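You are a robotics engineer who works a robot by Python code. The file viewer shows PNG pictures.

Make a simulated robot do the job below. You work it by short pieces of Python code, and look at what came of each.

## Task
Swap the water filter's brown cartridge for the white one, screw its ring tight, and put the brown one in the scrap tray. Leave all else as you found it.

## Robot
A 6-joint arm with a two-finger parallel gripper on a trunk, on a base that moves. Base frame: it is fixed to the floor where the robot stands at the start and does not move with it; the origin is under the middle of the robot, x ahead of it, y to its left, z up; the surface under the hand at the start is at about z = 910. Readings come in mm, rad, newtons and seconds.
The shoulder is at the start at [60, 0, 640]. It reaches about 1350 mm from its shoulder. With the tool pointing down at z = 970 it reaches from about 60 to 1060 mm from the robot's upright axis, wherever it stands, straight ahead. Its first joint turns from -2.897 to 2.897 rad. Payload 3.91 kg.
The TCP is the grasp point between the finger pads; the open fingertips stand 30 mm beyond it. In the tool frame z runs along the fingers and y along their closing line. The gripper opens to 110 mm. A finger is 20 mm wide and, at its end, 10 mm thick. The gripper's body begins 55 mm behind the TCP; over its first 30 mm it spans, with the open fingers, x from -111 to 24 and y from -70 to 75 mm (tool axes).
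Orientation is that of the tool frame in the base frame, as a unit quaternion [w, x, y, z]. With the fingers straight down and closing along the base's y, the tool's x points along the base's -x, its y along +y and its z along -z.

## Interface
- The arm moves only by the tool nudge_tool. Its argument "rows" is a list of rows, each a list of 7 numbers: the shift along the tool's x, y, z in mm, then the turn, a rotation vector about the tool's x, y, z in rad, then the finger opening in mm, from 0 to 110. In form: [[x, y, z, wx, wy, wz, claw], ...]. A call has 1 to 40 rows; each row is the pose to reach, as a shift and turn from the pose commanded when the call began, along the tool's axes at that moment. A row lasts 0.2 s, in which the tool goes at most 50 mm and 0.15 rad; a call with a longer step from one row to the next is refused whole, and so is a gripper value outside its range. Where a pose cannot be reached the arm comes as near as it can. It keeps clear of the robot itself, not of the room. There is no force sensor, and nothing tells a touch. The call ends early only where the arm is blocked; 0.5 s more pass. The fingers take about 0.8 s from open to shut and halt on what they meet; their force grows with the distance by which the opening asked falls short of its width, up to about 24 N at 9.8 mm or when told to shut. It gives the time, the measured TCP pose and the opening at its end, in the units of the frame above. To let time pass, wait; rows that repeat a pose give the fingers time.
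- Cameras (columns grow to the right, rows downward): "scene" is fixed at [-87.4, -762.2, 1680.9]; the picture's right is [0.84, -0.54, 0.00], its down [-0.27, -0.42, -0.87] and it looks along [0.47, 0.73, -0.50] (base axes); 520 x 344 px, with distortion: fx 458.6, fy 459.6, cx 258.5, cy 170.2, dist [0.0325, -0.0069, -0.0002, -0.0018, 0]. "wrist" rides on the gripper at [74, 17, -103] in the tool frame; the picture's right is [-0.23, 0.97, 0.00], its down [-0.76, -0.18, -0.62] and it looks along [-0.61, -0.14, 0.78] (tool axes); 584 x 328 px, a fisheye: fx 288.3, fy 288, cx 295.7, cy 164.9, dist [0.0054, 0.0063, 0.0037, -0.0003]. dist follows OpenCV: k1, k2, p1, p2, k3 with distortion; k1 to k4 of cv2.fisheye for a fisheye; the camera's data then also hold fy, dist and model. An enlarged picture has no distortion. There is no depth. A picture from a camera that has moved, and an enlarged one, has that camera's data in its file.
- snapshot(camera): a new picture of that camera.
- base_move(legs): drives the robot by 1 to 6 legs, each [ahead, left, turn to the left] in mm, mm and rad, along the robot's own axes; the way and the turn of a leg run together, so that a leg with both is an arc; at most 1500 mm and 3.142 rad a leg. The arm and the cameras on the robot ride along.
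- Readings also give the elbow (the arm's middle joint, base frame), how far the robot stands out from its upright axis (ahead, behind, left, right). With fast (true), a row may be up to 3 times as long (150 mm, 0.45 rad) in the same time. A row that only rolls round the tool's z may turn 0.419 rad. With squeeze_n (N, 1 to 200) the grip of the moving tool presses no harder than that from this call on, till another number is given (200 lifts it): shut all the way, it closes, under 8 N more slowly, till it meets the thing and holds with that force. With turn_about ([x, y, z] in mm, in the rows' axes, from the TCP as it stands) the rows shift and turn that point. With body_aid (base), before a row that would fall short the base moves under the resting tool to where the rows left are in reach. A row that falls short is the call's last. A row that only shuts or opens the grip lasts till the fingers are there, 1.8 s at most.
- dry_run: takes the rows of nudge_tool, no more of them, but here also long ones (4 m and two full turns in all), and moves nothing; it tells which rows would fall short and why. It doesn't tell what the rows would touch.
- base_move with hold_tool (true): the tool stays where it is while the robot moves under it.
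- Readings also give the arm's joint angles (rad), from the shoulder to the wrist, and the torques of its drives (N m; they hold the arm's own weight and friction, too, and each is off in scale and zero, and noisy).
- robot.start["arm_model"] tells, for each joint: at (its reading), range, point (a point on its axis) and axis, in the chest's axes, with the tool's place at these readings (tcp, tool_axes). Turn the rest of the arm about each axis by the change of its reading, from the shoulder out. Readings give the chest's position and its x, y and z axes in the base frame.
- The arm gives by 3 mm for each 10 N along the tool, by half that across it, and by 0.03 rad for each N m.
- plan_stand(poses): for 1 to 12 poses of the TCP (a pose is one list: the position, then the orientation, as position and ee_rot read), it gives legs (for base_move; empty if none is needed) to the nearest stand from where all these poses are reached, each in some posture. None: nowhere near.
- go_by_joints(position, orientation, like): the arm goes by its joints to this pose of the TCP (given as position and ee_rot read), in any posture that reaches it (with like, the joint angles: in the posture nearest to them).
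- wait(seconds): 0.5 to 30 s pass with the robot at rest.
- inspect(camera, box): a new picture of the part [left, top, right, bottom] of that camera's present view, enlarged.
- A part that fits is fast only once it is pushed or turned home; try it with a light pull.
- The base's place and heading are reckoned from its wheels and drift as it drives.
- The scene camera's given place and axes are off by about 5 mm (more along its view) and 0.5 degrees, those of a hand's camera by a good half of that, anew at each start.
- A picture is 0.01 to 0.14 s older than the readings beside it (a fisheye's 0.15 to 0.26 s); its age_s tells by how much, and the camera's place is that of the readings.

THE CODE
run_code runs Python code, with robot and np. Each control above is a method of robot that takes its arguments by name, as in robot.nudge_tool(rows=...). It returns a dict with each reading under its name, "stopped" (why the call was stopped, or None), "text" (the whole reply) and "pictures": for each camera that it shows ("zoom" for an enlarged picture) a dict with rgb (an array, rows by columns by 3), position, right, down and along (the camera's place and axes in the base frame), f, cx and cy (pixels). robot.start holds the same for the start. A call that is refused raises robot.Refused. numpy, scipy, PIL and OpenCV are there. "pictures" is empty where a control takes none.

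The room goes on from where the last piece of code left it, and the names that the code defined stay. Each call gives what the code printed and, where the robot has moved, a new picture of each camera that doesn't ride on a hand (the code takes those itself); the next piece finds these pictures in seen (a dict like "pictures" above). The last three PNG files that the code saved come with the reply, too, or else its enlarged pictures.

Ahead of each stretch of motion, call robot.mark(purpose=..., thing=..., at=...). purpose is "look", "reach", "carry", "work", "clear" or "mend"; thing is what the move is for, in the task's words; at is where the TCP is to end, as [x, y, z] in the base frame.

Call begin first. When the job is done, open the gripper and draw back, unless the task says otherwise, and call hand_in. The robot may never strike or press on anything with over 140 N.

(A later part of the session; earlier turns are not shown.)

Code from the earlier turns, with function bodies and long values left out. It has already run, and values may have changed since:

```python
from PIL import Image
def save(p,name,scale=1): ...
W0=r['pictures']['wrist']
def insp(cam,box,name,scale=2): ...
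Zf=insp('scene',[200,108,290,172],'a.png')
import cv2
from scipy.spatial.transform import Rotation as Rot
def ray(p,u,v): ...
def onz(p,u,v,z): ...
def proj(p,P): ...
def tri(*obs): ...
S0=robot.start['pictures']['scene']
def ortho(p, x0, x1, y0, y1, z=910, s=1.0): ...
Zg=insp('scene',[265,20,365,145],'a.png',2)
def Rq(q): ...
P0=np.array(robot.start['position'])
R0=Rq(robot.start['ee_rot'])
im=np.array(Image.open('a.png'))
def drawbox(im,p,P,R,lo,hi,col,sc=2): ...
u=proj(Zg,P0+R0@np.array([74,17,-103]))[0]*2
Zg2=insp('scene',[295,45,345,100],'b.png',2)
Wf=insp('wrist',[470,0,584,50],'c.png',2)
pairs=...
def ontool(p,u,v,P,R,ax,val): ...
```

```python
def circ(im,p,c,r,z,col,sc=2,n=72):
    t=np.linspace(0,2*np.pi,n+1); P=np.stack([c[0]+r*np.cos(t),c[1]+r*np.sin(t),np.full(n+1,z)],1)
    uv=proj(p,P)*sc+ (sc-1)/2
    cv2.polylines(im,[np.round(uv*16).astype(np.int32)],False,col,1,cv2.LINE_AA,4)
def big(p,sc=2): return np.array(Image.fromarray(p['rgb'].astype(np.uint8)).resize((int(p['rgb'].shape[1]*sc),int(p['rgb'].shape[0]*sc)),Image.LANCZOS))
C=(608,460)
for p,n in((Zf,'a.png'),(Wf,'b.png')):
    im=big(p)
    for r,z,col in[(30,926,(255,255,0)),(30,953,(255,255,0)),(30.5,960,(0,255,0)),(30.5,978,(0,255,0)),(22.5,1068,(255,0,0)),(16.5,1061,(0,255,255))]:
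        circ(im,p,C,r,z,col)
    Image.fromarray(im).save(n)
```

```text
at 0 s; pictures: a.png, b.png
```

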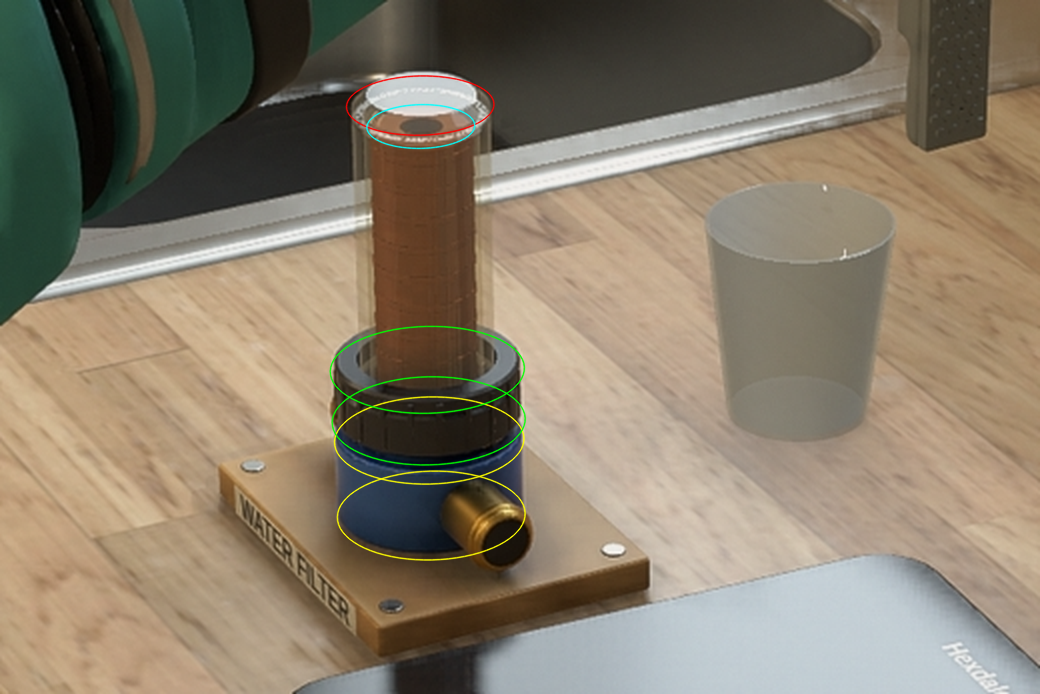

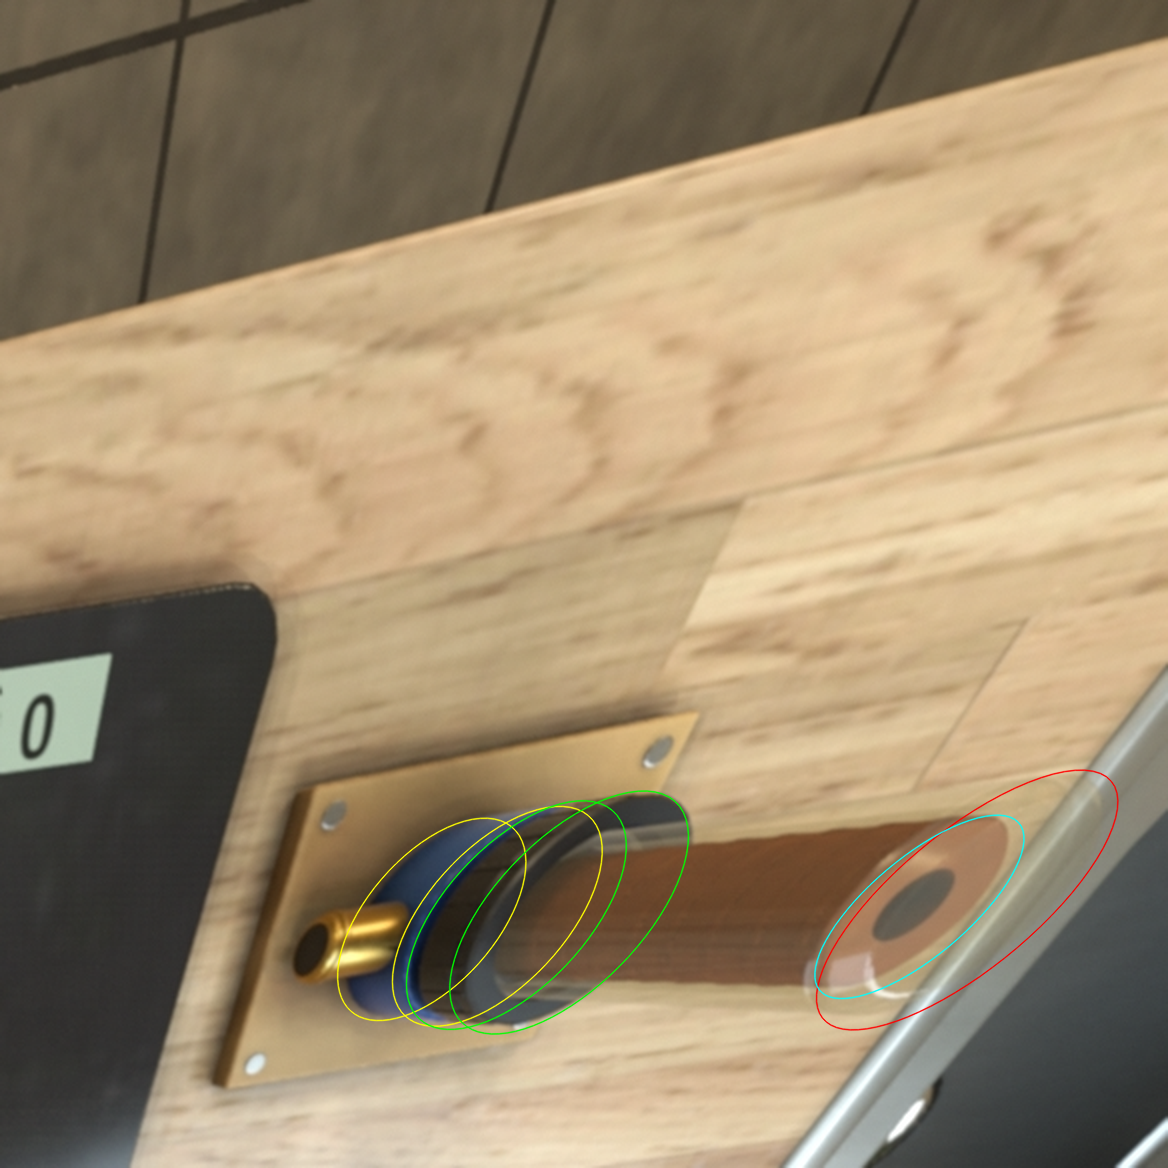

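```python
AM=robot.start['arm_model']
from scipy.optimize import least_squares
CH=np.array(robot.start['chest position']); CA=np.array(robot.start['chest axes']).T
def fk(q,pts=False):
    R=np.eye(3); t=np.zeros(3); out=[]
    for i in range(7):
        p=np.array(AM['point'][i]); a=np.array(AM['axis'][i],float)
        out.append(CH+CA@(R@p+t))
        if np.linalg.norm(a)==0: continue
        Ri=Rot.from_rotvec(a/np.linalg.norm(a)*(q[i]-AM['at'][i])).as_matrix()
        t=t+R@(p-Ri@p); R=R@Ri
    P=CH+CA@(R@np.array(AM['tcp'])+t); Rt=CA@R@np.array(AM['tool_axes']).T
    return (P,Rt,out) if pts else (P,Rt)
def ik(P,R,q0):
    idx=[0,1,3,4,5,6]
    def f(x):
        q=np.zeros(7); q[idx]=x; p,r=fk(q)
        return np.r_[p-P,300*Rot.from_matrix(r@R.T).as_rotvec()]
    s=least_squares(f,np.array(q0)[idx]); q=np.zeros(7); q[idx]=s.x; return q
def Rside(phi,th):
    phi=np.radians(phi); th=np.radians(th)
    z=-np.array([np.sin(th)*np.cos(phi),np.sin(th)*np.sin(phi),np.cos(th)])
    x=np.array([np.cos(th)*np.cos(phi),np.cos(th)*np.sin(phi),-np.sin(th)])
    return np.stack([x,np.cross(z,x),z],1)
np.set_printoptions(precision=3,suppress=True,linewidth=160)
q0=np.array(robot.start['joint angles']); print(fk(q0))
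for th in (50,60):
  q=q0.copy()
  for phi in list(range(180,100,-15)): 
    R=Rside(phi,th); q=ik(np.array([607,459,975])-12*R[:,2],R,q)
  for phi in range(105,331,15):
    R=Rside(phi,th); q=ik(np.array([607,459,975])-12*R[:,2],R,q); o=fk(q,True)[2]
    print(th,phi,q.round(2),'elbow',o[3].round(),'wrist',o[5].round())
```

```text
(array([ 618.171,  150.097, 1177.735]), array([[-1.   ,  0.   ,  0.004],
       [ 0.   ,  1.   , -0.001],
       [-0.004, -0.001, -1.   ]]))
50 105 [-0.89  0.36  0.    1.41 -0.71  1.89  2.15] elbow [ 220.  196. 1177.] wrist [ 564.  620. 1115.]
50 120 [-0.92  0.3   0.    1.5  -0.8   1.71  2.  ] elbow [ 193.  172. 1193.] wrist [ 524.  603. 1115.]
50 135 [-0.93  0.23  0.    1.6  -0.86  1.52  1.86] elbow [ 166.  142. 1207.] wrist [ 489.  577. 1115.]
50 150 [-0.93  0.15  0.    1.69 -0.91  1.31  1.71] elbow [ 142.  109. 1218.] wrist [ 463.  542. 1115.]
50 165 [-0.92  0.08  0.    1.77 -0.93  1.09  1.55] elbow [ 119.   75. 1226.] wrist [ 446.  502. 1115.]
50 180 [-0.88  0.02  0.    1.85 -0.9   0.86  1.35] elbow [  99.   45. 1231.] wrist [ 441.  459. 1115.]
50 195 [-0.82 -0.02  0.    1.9  -0.77  0.63  1.05] elbow [  82.   23. 1233.] wrist [ 446.  416. 1115.]
50 210 [-0.75 -0.05  0.    1.93 -0.42  0.44  0.53] elbow [  72.   10. 1234.] wrist [ 463.  376. 1115.]
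50 225 [-0.67 -0.06  0.    1.93  0.22  0.41 -0.27] elbow [  70.    7. 1234.] wrist [ 489.  341. 1115.]
50 240 [-0.6  -0.04  0.    1.91  0.68  0.55 -0.91] elbow [  81.   13. 1233.] wrist [ 524.  315. 1115.]
50 255 [-0.54  0.01  0.    1.87  0.87  0.78 -1.26] elbow [ 103.   24. 1232.] wrist [ 564.  298. 1115.]
50 270 [-0.49  0.06  0.    1.8   0.92  1.01 -1.49] elbow [ 134.   38. 1228.] wrist [ 607.  293. 1115.]
50 285 [-0.47  0.13  0.    1.72  0.92  1.24 -1.66] elbow [ 170.   55. 1221.] wrist [ 650.  298. 1115.]
50 300 [-0.46  0.2   0.    1.63  0.88  1.45 -1.81] elbow [ 207.   73. 1211.] wrist [ 690.  315. 1115.]
50 315 [-0.48  0.27  0.    1.53  0.82  1.65 -1.95] elbow [ 242.   93. 1198.] wrist [ 725.  341. 1115.]
50 330 [-0.5   0.34  0.    1.44  0.74  1.83 -2.1 ] elbow [ 272.  115. 1183.] wrist [ 751.  376. 1115.]
60 105 [-0.91  0.39  0.    1.42 -0.85  1.97  2.14] elbow [ 226.  212. 1169.] wrist [ 558.  641. 1084.]
60 120 [-0.94  0.32  0.    1.53 -0.94  1.78  2.03] elbow [ 196.  186. 1187.] wrist [ 513.  622. 1084.]
60 135 [-0.96  0.24  0.    1.63 -1.02  1.57  1.92] elbow [ 167.  152. 1204.] wrist [ 474.  592. 1084.]
60 150 [-0.96  0.16  0.    1.74 -1.09  1.34  1.82] elbow [ 141.  115. 1217.] wrist [ 444.  553. 1084.]
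60 165 [-0.95  0.08  0.    1.83 -1.15  1.1   1.72] elbow [ 116.   77. 1226.] wrist [ 425.  508. 1084.]
60 180 [-0.91  0.01  0.    1.91 -1.18  0.83  1.59] elbow [  94.   42. 1232.] wrist [ 419.  459. 1084.]
60 195 [-0.84 -0.04  0.    1.97 -1.15  0.55  1.41] elbow [  75.   15. 1234.] wrist [ 425.  410. 1084.]
60 210 [-0.76 -0.07  0.    2.01 -0.88  0.27  0.98] elbow [  62.    1. 1234.] wrist [ 444.  365. 1084.]
60 225 [-0.67 -0.08  0.    2.01  0.55  0.19 -0.6 ] elbow [  60.   -1. 1234.] wrist [ 474.  326. 1084.]
60 240 [-0.58 -0.06  0.    1.99  1.11  0.45 -1.31] elbow [  71.    6. 1234.] wrist [ 513.  296. 1084.]
60 255 [-0.51 -0.01  0.    1.94  1.18  0.74 -1.54] elbow [  97.   20. 1233.] wrist [ 558.  278. 1084.]
60 270 [-0.46  0.06  0.    1.86  1.16  1.01 -1.68] elbow [ 133.   35. 1228.] wrist [ 607.  271. 1084.]
60 285 [-0.44  0.13  0.    1.77  1.11  1.26 -1.79] elbow [ 174.   52. 1221.] wrist [ 656.  278. 1084.]
60 300 [-0.43  0.21  0.    1.67  1.05  1.49 -1.89] elbow [ 216.   71. 1209.] wrist [ 701.  296. 1084.]
60 315 [-0.45  0.29  0.    1.56  0.97  1.71 -1.99] elbow [ 255.   93. 1193.] wrist [ 740.  326. 1084.]
60 330 [-0.48  0.37  0.    1.45  0.88  1.91 -2.1 ] elbow [ 289.  117. 1176.] wrist [ 770.  365. 1084.]
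at 0 s; pictures: none, as the robot has not moved
```

```python
from scipy.spatial.transform import Slerp
from scipy.interpolate import CubicSpline, PchipInterpolator
ST=dict(P=P0.copy(),R=R0.copy(),g=110.0); LOG=[]; LAST=dict(robot.start)
def mkrows(poses):
    P,R=ST['P'],ST['R']
    return [[*map(float,R.T@(p-P)),*map(float,Rot.from_matrix(R.T@r).as_rotvec()),float(g)] for p,r,g in poses]
def show(r):
    global LAST
    LAST=r; R=Rq(r['ee_rot'])
    print('t',r['clock'],'pos',r['position'],'err',(np.array(r['position'])-ST['P']).round(1),'rot err',Rot.from_matrix(R@ST['R'].T).as_rotvec().round(4),'w',r['gripper_width'],'stopped',r['stopped'])
    print('  q',r['joint angles'],'tau',r['joint torques'])
def run(poses,**kw):
    rows=mkrows(poses)
    r=robot.nudge_tool(rows=rows,**kw)
    ST['P'],ST['R'],ST['g']=poses[-1][0].copy(),poses[-1][1].copy(),poses[-1][2]
    show(r); LOG.append({k:v for k,v in r.items() if k!='pictures'})
    if r['stopped']: print(r['text'])
    return r
def sample(fn,vmax=40,wmax=0.12,ease=True,nmin=2):
    # fn(s in 0..1)->(P,R,g); resample by arc length with soft start and stop
    S=np.linspace(0,1,401); X=[fn(s) for s in S]
    d=np.array([max(np.linalg.norm(X[i+1][0]-X[i][0])/vmax,np.linalg.norm(Rot.from_matrix(X[i][1].T@X[i+1][1]).as_rotvec())/wmax,1e-6) for i in range(400)])
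    L=np.r_[0,np.cumsum(d)]; n=max(nmin,int(np.ceil(L[-1]))+(2 if ease else 0))
    w=np.ones(n)
    if ease:
        if n>=5: w[0]=0.4; w[1]=0.8; w[-1]=0.25; w[-2]=0.6
        else: w[0]=0.6; w[-1]=0.4
    u=np.cumsum(w)/w.sum()*L[-1]
    return [fn(float(np.interp(x,L,S))) for x in u]
def path(keys,start=None,**kw):
    keys=[start or (ST['P'],ST['R'],ST['g'])]+[(np.array(p,float),r,g) for p,r,g in keys]
    d=[max(np.linalg.norm(keys[i+1][0]-keys[i][0]),250*np.linalg.norm(Rot.from_matrix(keys[i][1].T@keys[i+1][1]).as_rotvec()),1e-3) for i in range(len(keys)-1)]
    t=np.r_[0,np.cumsum(d)]; t/=t[-1]
    ps=PchipInterpolator(t,np.array([k[0] for k in keys])); sl=Slerp(t,Rot.from_matrix(np.array([k[1] for k in keys])))
    return sample(lambda s:(ps(s),sl(min(max(s,0),1)).as_matrix(),float(np.interp(s,t,[k[2] for k in keys]))),**kw)
def dry(poses):
    r=robot.dry_run(rows=mkrows(poses)); print(len(poses),'rows;',r['text'][:400])
def U(phi): return np.array([np.cos(np.radians(phi)),np.sin(np.radians(phi)),0])
AX=np.array([607.5,459.5,0]); Z=np.array([0,0,1.])
WP1=AX+115*U(172)+1115*Z
ps=path([(WP1,Rside(172,28),100)])
dry(ps)
robot.mark(purpose='reach',thing='ring',at=list(AX+982*Z))
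r=run(ps)
W1=robot.snapshot(camera='wrist')['pictures']['wrist']; save(W1,'w.png',2)
```

```text
11 rows; every row is in reach
t 3.6 pos [490.2, 476.8, 1117.0] err [-3.4  1.3  2. ] rot err [0.002 0.003 0.002] w 100.2 stopped None
  q [-0.97, -0.002, 0.0, 1.536, -0.44, 1.395, 1.141] tau [-0.21, -15.57, 1.1, -22.57, -0.8, -0.65, 0.08]
at 4 s; pictures: scene, w.png
```

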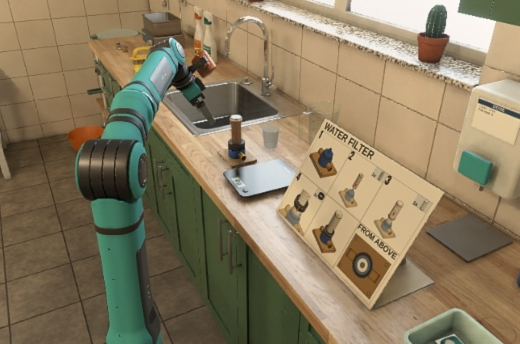

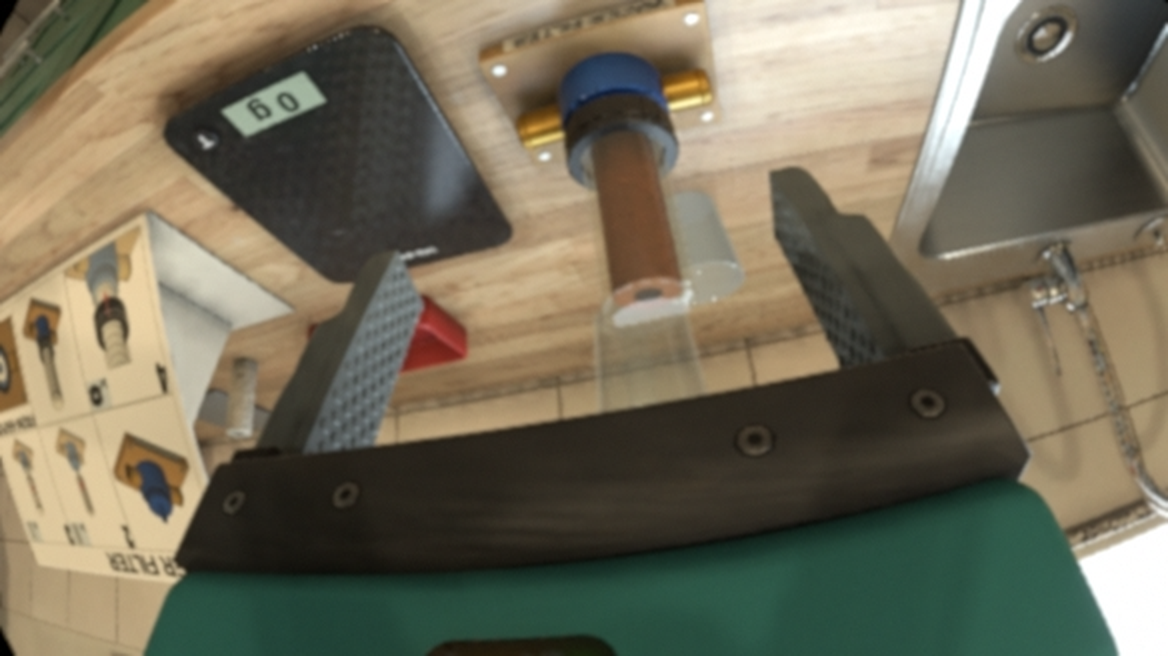

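```python
Wc1=insp('wrist',[85,160,165,240],'a.png',1.5)
Wf1=insp('wrist',[225,0,395,170],'b.png',2)
Zh=insp('scene',[160,35,260,135],'c.png',2)
print({k:v for k,v in W1.items() if k!='rgb'})
print(LAST['text'])
print(fk(np.array(LAST['joint angles']))[0])
```

```text
{'position': array([ 380.6,  508.7, 1173.4]), 'right': array([0.333, 0.937, 0.106]), 'down': array([ 0.355, -0.228,  0.907]), 'along': array([ 0.874, -0.264, -0.408]), 'f': 288.3, 'cx': 295.7, 'cy': 164.9, 'fy': 288.0, 'dist': array([ 0.005,  0.006,  0.004, -0.   ]), 'model': 'fisheye', 'age_s': 0.191}
clock: 3.6
position: [490.2, 476.8, 1117.0]
ee_rot: [0.24, 0.067, 0.968, -0.016]
gripper_width: 100.2
joint angles: [-0.97, -0.002, 0.0, 1.536, -0.44, 1.395, 1.141]
joint torques: [-0.21, -15.57, 1.1, -22.57, -0.8, -0.65, 0.08]
elbow: [83.9, 36.1, 1235.4]
joints allow a turn about the tool's z of: [1.745, -4.014]
robot x, y, heading: [3.0, 3.0, -0.003]
stands out: [558.0, 305.0, 569.0, 305.0]
chest position: [61.2, 1.3, 639.8]
chest axes: [[1.0, 0.0, -0.0021], [0.0, 1.0, -0.0016], [0.0021, 0.0016, 1.0]]
[ 488.853  472.468 1117.456]
at 4 s; pictures: a.png, b.png, c.png
```

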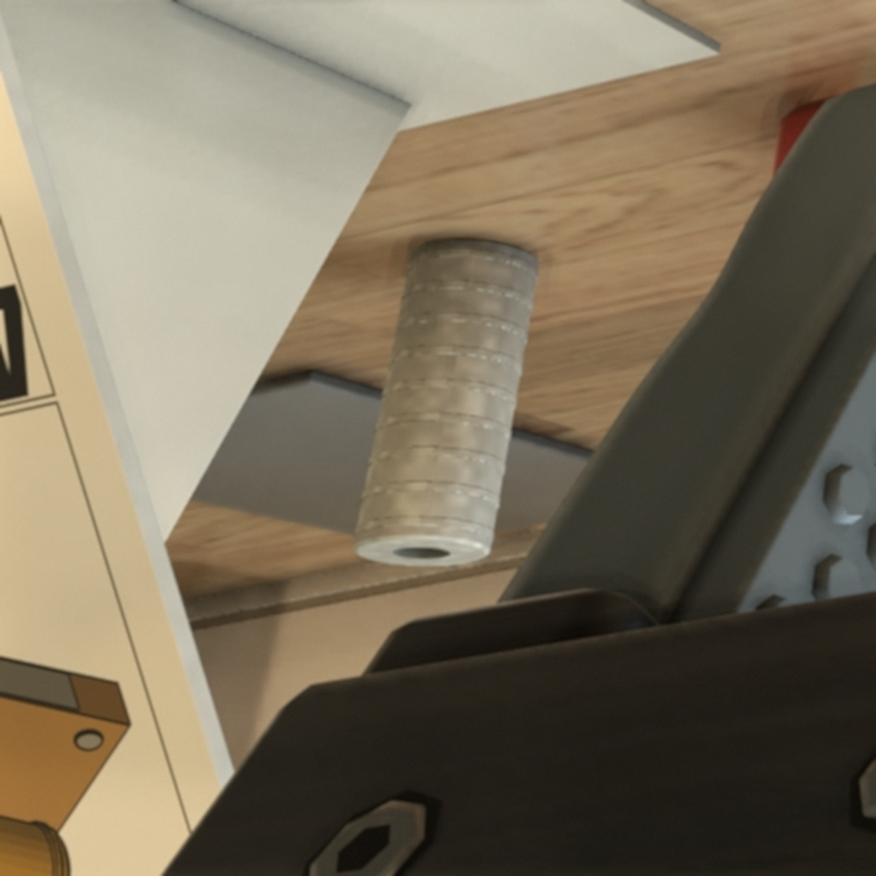

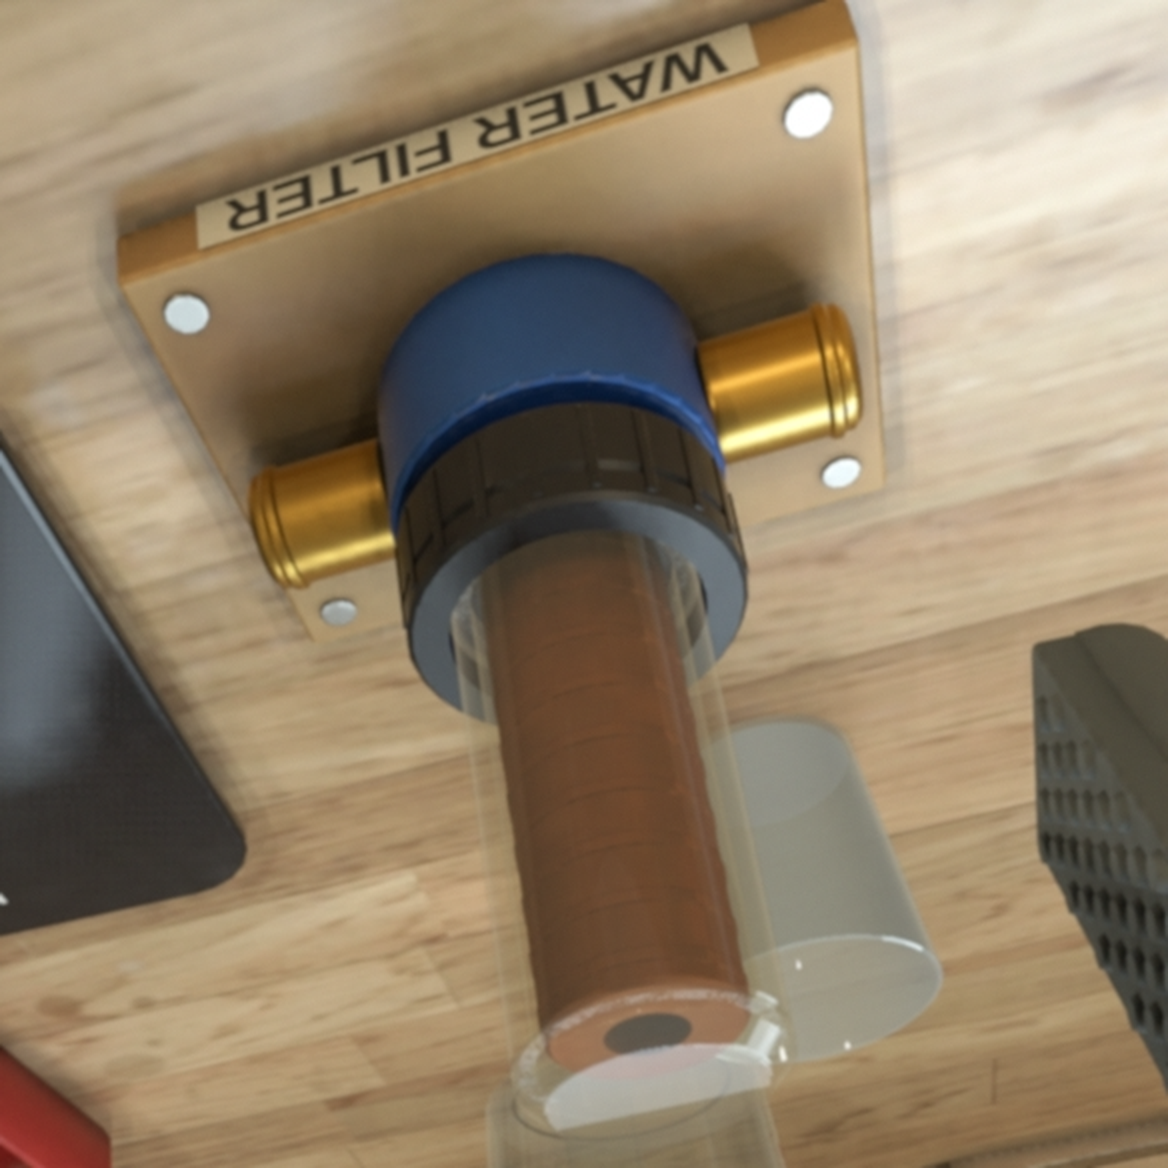

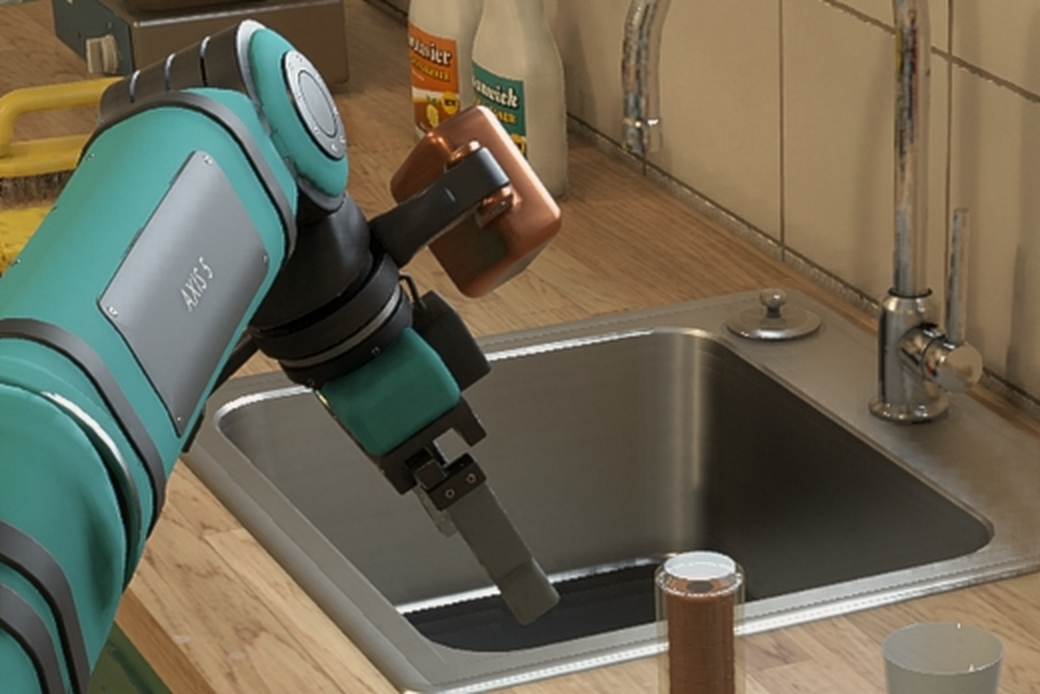

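```python
P1=np.array(LAST['position']); R1=Rq(LAST['ee_rot'])
for n,uv in dict(motor_lo=(490,370),motor_hi=(435,292),motor_base=(462,392),cop_lo=(475,296),cop_c=(560,222),cop_c2=(522,270),cop_top=(487,108),body=(486,436),bodyx=(402,495),tip=(558,597),tip2=(527,624)).items():
    print(n,[ontool(Zh,uv[0]/2,uv[1]/2,P1,R1,1,y).round(0) for y in(-60,-25,0,25)])
obs={'nr':((391,606),(333,816),(186,313)),'nl':((252,466),(657,752),(808,113)),'fr':((613,550),(255,1063),(338,611)),'top':((421,125),(914,905),(648,1032))}
for k,(a,b,c) in obs.items():
    print(k,'scene+W1',tri((Zf,a[0]/2,a[1]/2),(Wf1,c[0]/2,c[1]/2)),'W0+W1',tri((Wf,b[0]/2,b[1]/2),(Wf1,c[0]/2,c[1]/2)))
print('white bottom',onz(Wc1,472/1.5,258/1.5,911))
for z in (990,1000,1010): print('white top',onz(Wc1,423/1.5,551/1.5,z))
```

```text
motor_lo [array([-44., -60., -78.]), array([-47., -25., -61.]), array([-50.,   0., -49.]), array([-53.,  25., -36.])]
motor_hi [array([ -42.,  -60., -122.]), array([ -45.,  -25., -106.]), array([-48.,   0., -94.]), array([-51.,  25., -83.])]
motor_base [array([-28., -60., -77.]), array([-32., -25., -60.]), array([-34.,   0., -48.]), array([-37.,  25., -36.])]
cop_lo [array([ -55.,  -60., -110.]), array([-59., -25., -93.]), array([-62.,   0., -82.]), array([-65.,  25., -70.])]
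cop_c [array([-102.,  -60., -115.]), array([-108.,  -25.,  -99.]), array([-112.,    0.,  -87.]), array([-116.,   25.,  -76.])]
cop_c2 [array([ -78.,  -60., -107.]), array([-83., -25., -91.]), array([-86.,   0., -79.]), array([-89.,  25., -67.])]
cop_top [array([-101.,  -60., -174.]), array([-106.,  -25., -160.]), array([-110.,    0., -150.]), array([-114.,   25., -139.])]
body [array([-27., -60., -54.]), array([-30., -25., -36.]), array([-32.,   0., -23.]), array([-35.,  25., -11.])]
bodyx [array([ 17., -60., -54.]), array([ 15., -25., -36.]), array([ 14.,   0., -24.]), array([ 12.,  25., -11.])]
tip [array([-15., -60.,  31.]), array([-18., -25.,  51.]), array([-20.,   0.,  66.]), array([-22.,  25.,  80.])]
tip2 [array([  4., -60.,  33.]), array([  1., -25.,  54.]), array([-1.,  0., 68.]), array([-2., 25., 82.])]
nr scene+W1 (array([567.638, 417.378, 923.255]), [np.float64(1.4766060729264194), np.float64(1.4766060729265615)]) W0+W1 (array([566.696, 417.055, 921.581]), [np.float64(0.3259574427963084), np.float64(0.3259574427964719)])
nl scene+W1 (array([576.461, 523.72 , 922.556]), [np.float64(1.683313743407137), np.float64(1.6833137434071754)]) W0+W1 (array([574.913, 523.405, 920.612]), [np.float64(0.8487006176645787), np.float64(0.8487006176643817)])
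fr scene+W1 (array([645.532, 411.156, 923.064]), [np.float64(1.083363466815752), np.float64(1.0833634668157683)]) W0+W1 (array([643.889, 411.04 , 922.489]), [np.float64(0.5458997428345573), np.float64(0.5458997428344112)])
top scene+W1 (array([ 612.477,  467.942, 1055.753]), [np.float64(1.157664507966163), np.float64(1.157664507966347)]) W0+W1 (array([ 608.733,  467.791, 1055.458]), [np.float64(0.9444630840253194), np.float64(0.9444630840254999)])
white bottom [796.987 -64.079 911.   ]
white top [824.595 -99.712 990.   ]
white top [ 800.386  -66.538 1000.   ]
white top [ 776.176  -33.364 1010.   ]
at 4 s; pictures: none, as the robot has not moved
```

```python
AX=np.array([609.5,467,0.]); TH=55; G=14
def ringpose(phi,z,back=0):
    R=Rside(phi,TH); return AX+z*Z-(G+back)*R[:,2],R
p,R=ringpose(120,969,55)
ps=path([(AX+100*U(145)+1060*Z,Rside(145,45),92),(p,R,88)])
dry(ps)
robot.mark(purpose='reach',thing='ring',at=list(ringpose(120,969)[0]))
r=run(ps)
W2=robot.snapshot(camera='wrist')['pictures']['wrist']; save(W2,'w.png',2)
def zoomat(cam,base,P,half,name,sc=2):
    u,v=proj(base,P)[0]; Wd,H=(584,328) if cam=='wrist' else (520,344)
    hv=half if cam=='wrist' else half*0.667
    box=[int(max(0,u-half)),int(max(0,v-hv)),int(min(Wd,u+half)),int(min(H,v+hv))]
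    return insp(cam,box,name,sc)
Wf2=zoomat('wrist',W2,AX+955*Z,120,'b.png')
```

```text
11 rows; every row is in reach
t 6.3 pos [581.5, 514.9, 1008.7] err [ 0.3 -1.   0.1] rot err [-0.003  0.005 -0.004] w 88.2 stopped None
  q [-0.988, 0.34, 0.0, 1.41, -0.857, 1.833, 1.998] tau [-0.76, -28.65, 1.09, -22.51, -1.4, -0.05, 0.12]
at 6 s; pictures: scene, w.png, b.png
```

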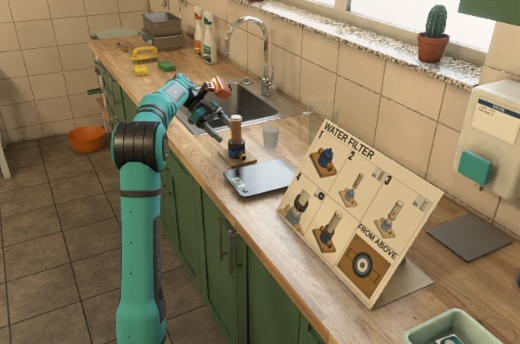

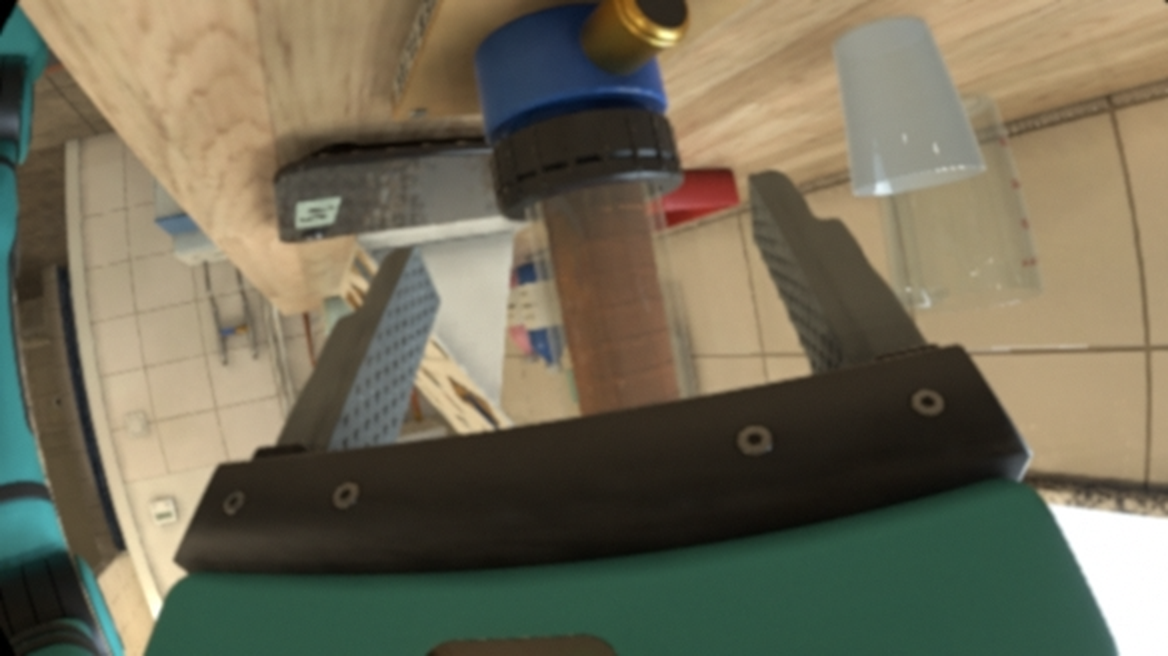

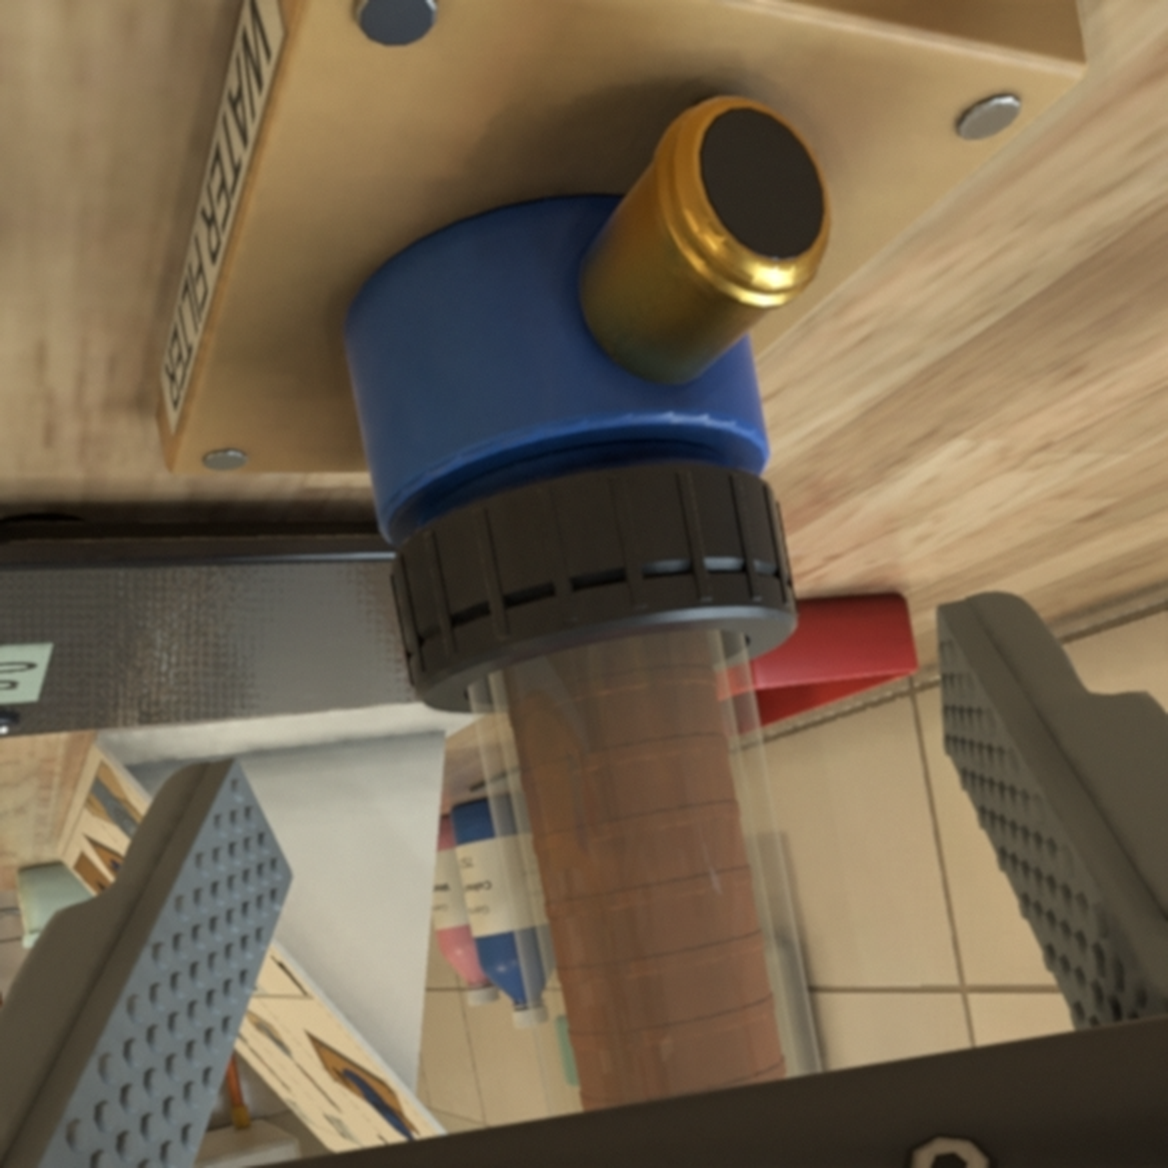

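```python
P2=np.array(LAST['position']); R2=Rq(LAST['ee_rot'])
# camera frame helpers
def camR(p): 
    M=np.stack([p['right'],p['down'],p['along']],1); u,_,vt=np.linalg.svd(M); return u@vt
def corr(p,c):   # c: 3 shift + 3 rot in camera axes
    q=dict(p); M=camR(p); q['position']=np.array(p['position'])+M@c[:3]; M=M@Rot.from_rotvec(c[3:6]).as_matrix()
    q['right'],q['down'],q['along']=M[:,0],M[:,1],M[:,2]; return q
def px(uv,sc=2): return (np.array(uv,float)-(sc-1)/2)/sc
OBS=[ # (view id, picture, feature, pixel in doubled picture)
 (0,Wf,'nr',(333,816)),(0,Wf,'nl',(657,752)),(0,Wf,'fr',(255,1063)),(0,Wf,'top',(914,905)),
 (1,Wf1,'nr',(186,313)),(1,Wf1,'nl',(808,113)),(1,Wf1,'fr',(338,611)),(1,Wf1,'fl',(841,471)),(1,Wf1,'top',(648,1032)),
 (2,Wf2,'nr',(224,459)),(2,Wf2,'nl',(397,14)),(2,Wf2,'fl',(989,116))]
# fingertip inner corners in Wf2 (tool coords)
FING=[(Wf2,P2,R2,(10,-44.1,30),(237,760)),(Wf2,P2,R2,(-10,-44.1,30),(293,878)),(Wf2,P2,R2,(10,44.1,30),(938,606)),(Wf2,P2,R2,(-10,44.1,30),(946,752))]
for p,P,R,t,uv in FING: print(t,proj(p,P+R@np.array(t))*2+.5,uv)
def feat(x,n):
    cx,cy,z,a,hx,hy,zt=x[:7]
    if n=='top': return np.array([cx,cy,zt])
    sx={'n':-1,'f':1}[n[0]]; sy={'r':-1,'l':1}[n[1]]
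    return np.array([cx+np.cos(a)*sx*hx-np.sin(a)*sy*hy,cy+np.sin(a)*sx*hx+np.cos(a)*sy*hy,z])
def BA(useF=True):
    nv=max(o[0] for o in OBS)+1
    def f(x):
        c=x[7:13]; res=[c[:3]/3,c[3:]/0.005]
        for i,p,n,uv in OBS:
            e=x[13+6*i:19+6*i]; q=corr(corr(p,c),e)
            res.append((proj(q,feat(x,n))[0]-px(uv))/(0.8))
        for i in range(nv): e=x[13+6*i:19+6*i]; res+= [e[:3]/0.6,e[3:]/0.002]
        if useF:
            for p,P,R,t,uv in FING: res.append((proj(corr(p,c),P+R@np.array(t))[0]-px(uv))/3)
        return np.concatenate(res)
    x0=np.r_[609,467,922,-0.07,38,53,1056,np.zeros(6+6*nv)]
    s=least_squares(f,x0,x_scale='jac'); cov=np.linalg.inv(s.jac.T@s.jac)
    print('filter',s.x[:7],'+-',np.sqrt(np.diag(cov))[:3],'cam',s.x[7:13],'cost',s.cost); return s.x
XB=BA(False); XB=BA(True)
CC=XB[7:13]
for p,n in((Wf1,'a.png'),(Wf2,'b.png')):
    im=big(p)
    for r,z,col in[(29.5,921.5,(255,255,0)),(29.5,950,(255,255,0)),(29.5,956,(0,255,0)),(29,975,(0,255,0)),(21.5,1062,(255,0,0)),(15.5,1055.5,(0,255,255))]:
        circ(im,corr(p,CC),XB[:2],r,z,col)
    Image.fromarray(im).save(n)
```

```text
(10, -44.1, 30) [[256.995 751.93 ]] (237, 760)
(-10, -44.1, 30) [[314.903 873.891]] (293, 878)
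(10, 44.1, 30) [[944.051 603.83 ]] (938, 606)
(-10, 44.1, 30) [[951.816 747.436]] (946, 752)
filter [ 607.88   469.46   923.011   -0.077   38.949   53.071 1056.498] +- [1.225 1.656 2.299] cam [-0.012  0.595 -0.453  0.004  0.004  0.003] cost 2.955941646935526
filter [ 608.953  469.122  922.907   -0.078   38.727   52.78  1055.644] +- [0.737 0.773 0.789] cam [ 0.891 -0.277  1.788  0.003  0.004  0.003] cost 6.008201562525179
at 6 s; pictures: a.png, b.png
```

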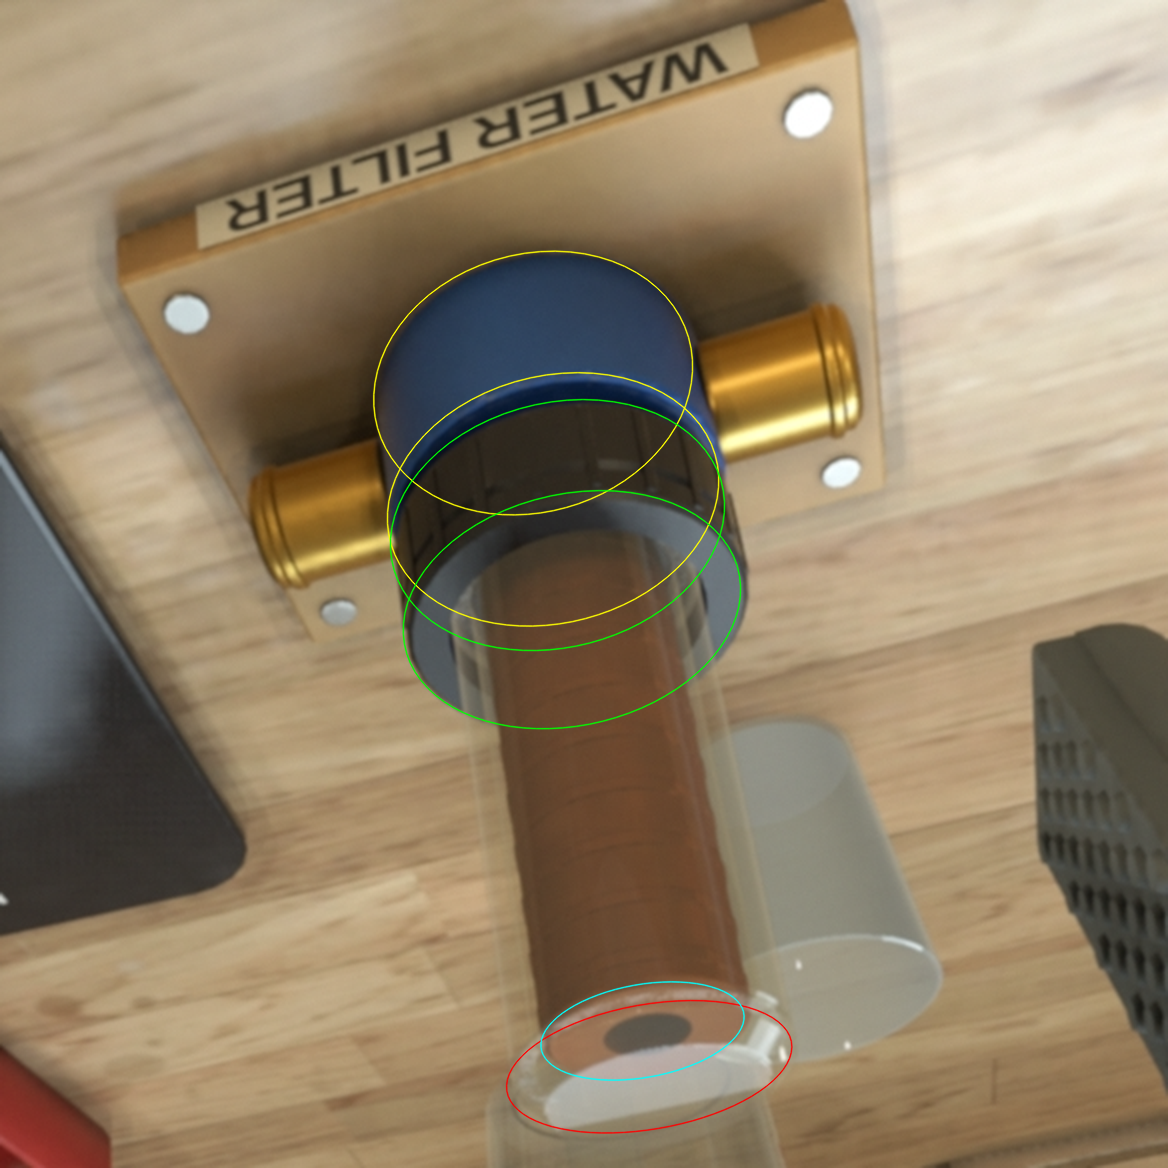

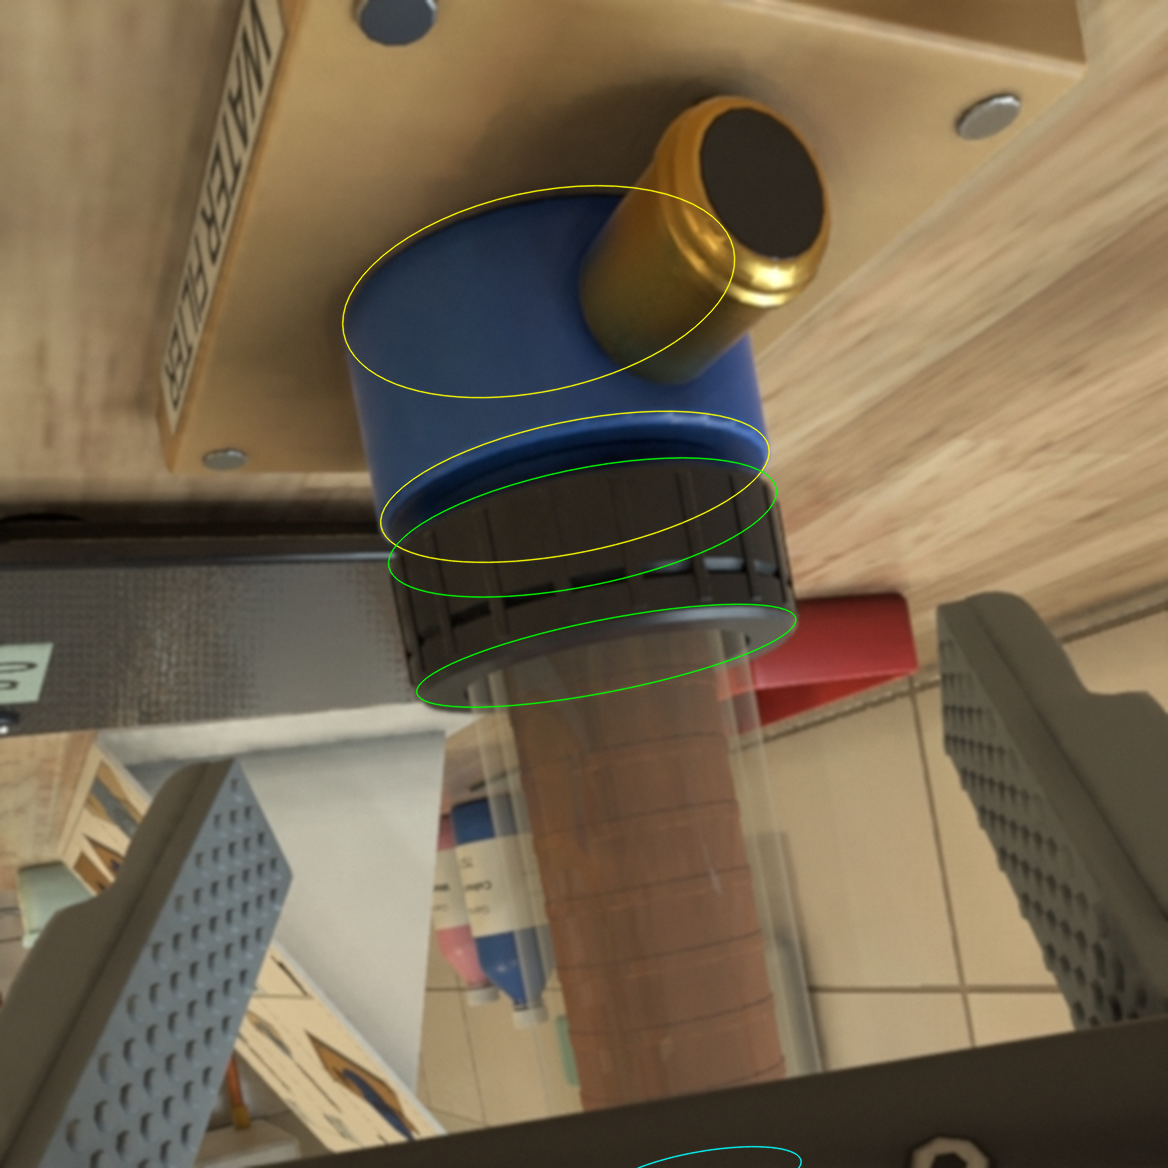

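```python
AX=np.array([608.9,469.2,0.])
p,R=ringpose(120,968.5)
ps=path([(p,R,76)],vmax=25)+[(p,R,0)]
robot.mark(purpose='reach',thing='ring',at=list(p))
r=run(ps)
def wshot(name='w.png',P=None,half=130,zn='b.png'):
    W=robot.snapshot(camera='wrist')['pictures']['wrist']
    if name: save(W,name,2)
    Zm=zoomat('wrist',W,AX+955*Z if P is None else P,half,zn)
    return W,Zm
W3,Wf3=wshot(None)
Zs3=insp('scene',[190,92,280,172],'c.png')
```

```text
t 8.6 pos [602.7, 479.0, 977.8] err [-0.5 -0.1  1.3] rot err [-0.001 -0.003 -0.001] w 57.3 stopped None
  q [-0.939, 0.318, 0.0, 1.503, -0.869, 1.751, 2.023] tau [-3.84, -28.57, 0.41, -20.09, -0.59, 0.4, 0.16]
at 9 s; pictures: scene, b.png, c.png
```

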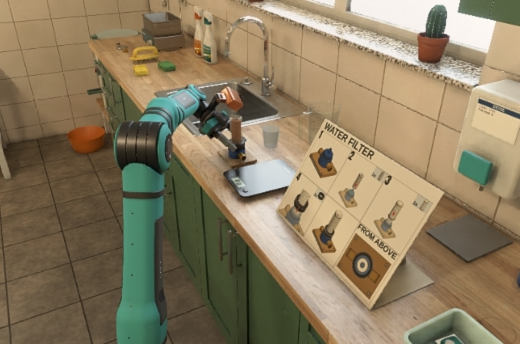

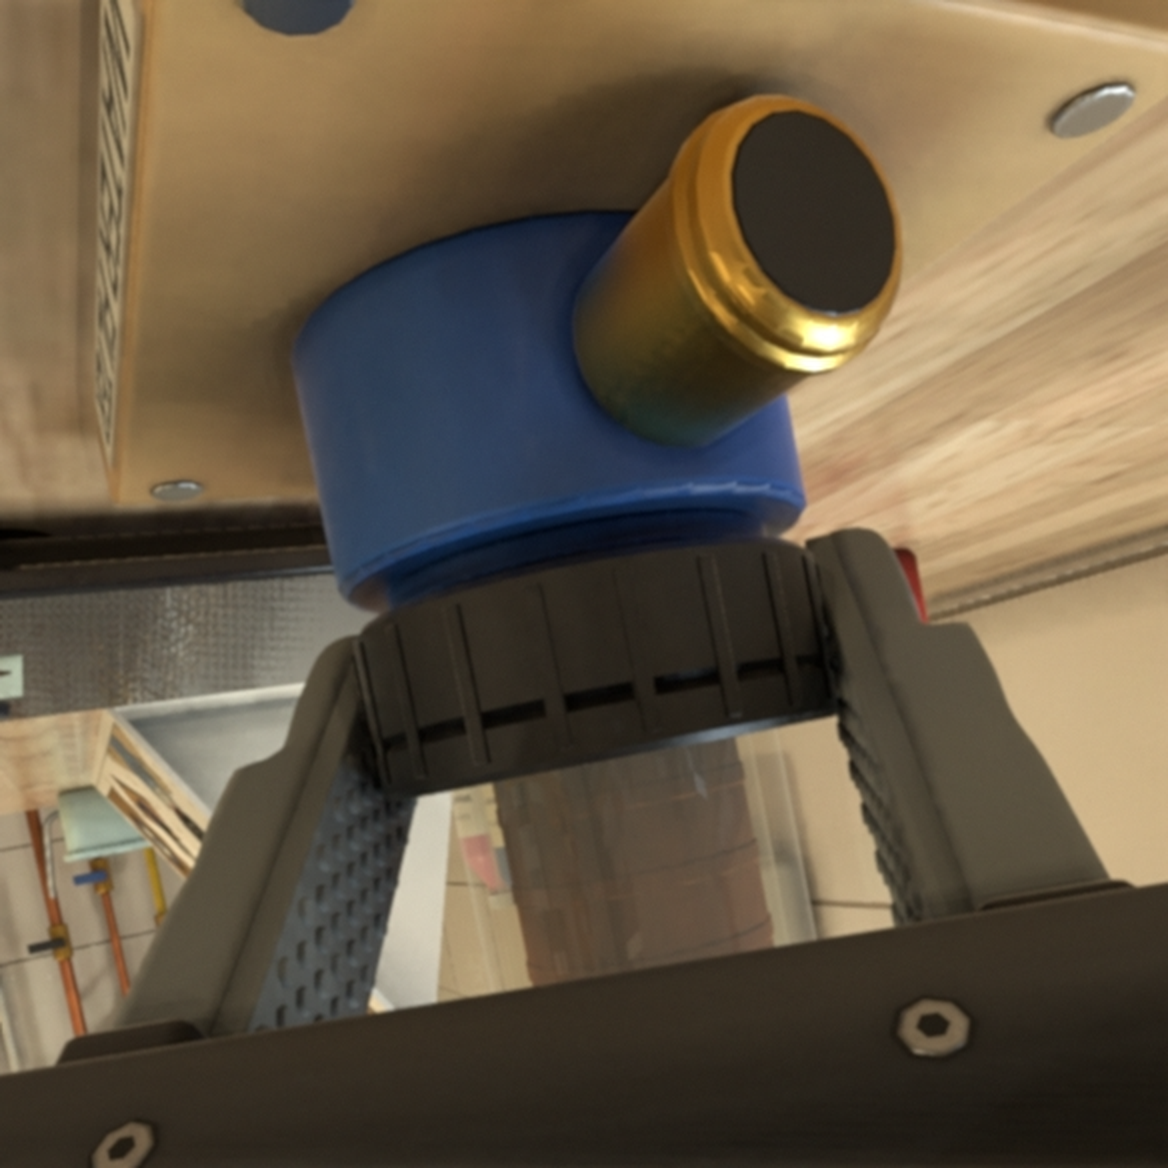

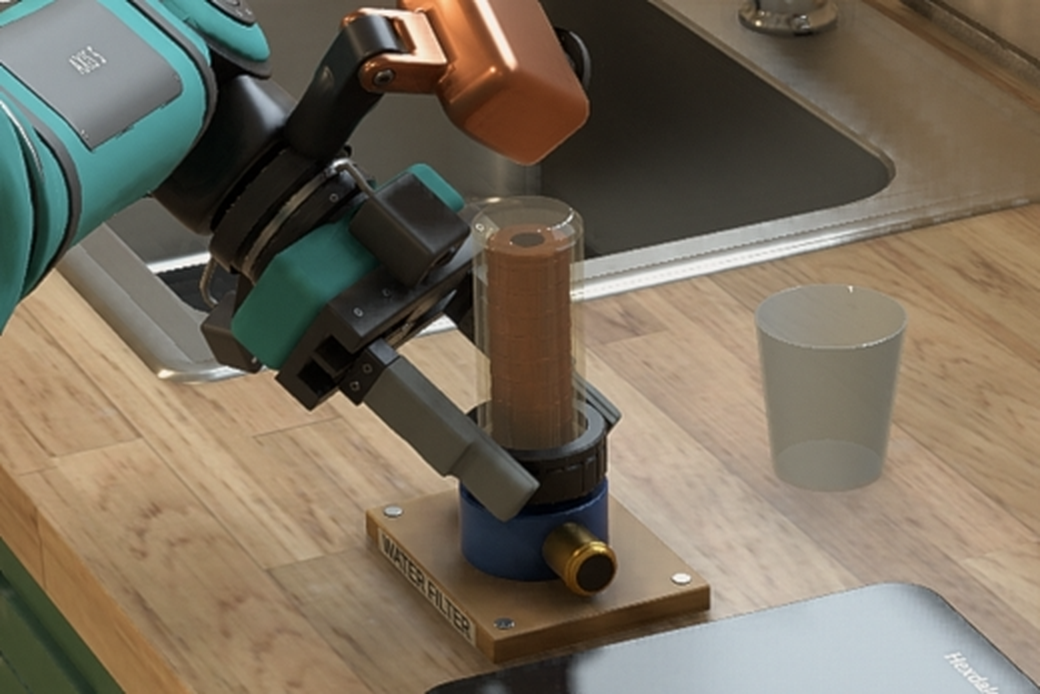

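```python
def jsample(fn,q0,vmax=40,wmax=0.13,jmax=0.22,N=60,slow=None):
    S=np.linspace(0,1,N+1); X=[fn(s) for s in S]; Q=[]; q=np.array(q0)
    for x in X: q=ik(x[0],x[1],q); Q.append(q)
    d=np.array([max(np.linalg.norm(X[i+1][0]-X[i][0])/vmax,np.linalg.norm(Rot.from_matrix(X[i][1].T@X[i+1][1]).as_rotvec())/wmax,np.abs(Q[i+1]-Q[i]).max()/jmax,1e-6) for i in range(N)])
    L=np.r_[0,np.cumsum(d)]; n=int(np.ceil(L[-1]))+2; w=np.ones(n); w[0]=.35; w[1]=.75; w[-1]=.3; w[-2]=.7
    u=np.cumsum(w)/w.sum()*L[-1]
    return [fn(float(np.interp(x,L,S))) for x in u]
def stroke(a,b,z0,z1,g,**kw):
    return jsample(lambda s:(*ringpose(a+(b-a)*s,z0+(z1-z0)*s),g),LAST['joint angles'],**kw)
ps=stroke(120,300,968.5,970.0,0); dry(ps)
robot.mark(purpose='work',thing='ring',at=list(ps[-1][0]))
r=run(ps)
W4,Wf4=wshot()
Zs4=insp('scene',[200,92,290,172],'c.png')
```

```text
31 rows; would fall short: row 31 (row 31: joint 5 at its end (1 is at the shoulder); short by 3.0 mm and 2.723 rad; another posture of the arm reaches the last pose; with body_aid the robot looks for a place from which the rows are in reach)
t 15.1 pos [614.7, 460.6, 979.1] err [0.1 1.3 1.1] rot err [-0.003  0.002 -0.009] w 57.3 stopped None
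  q [-0.459, 0.208, 0.0, 1.649, 0.969, 1.452, -1.836] tau [6.59, -25.94, 1.57, -18.5, -1.02, 1.0, 0.17]
at 15 s; pictures: scene, w.png, b.png, c.png
```

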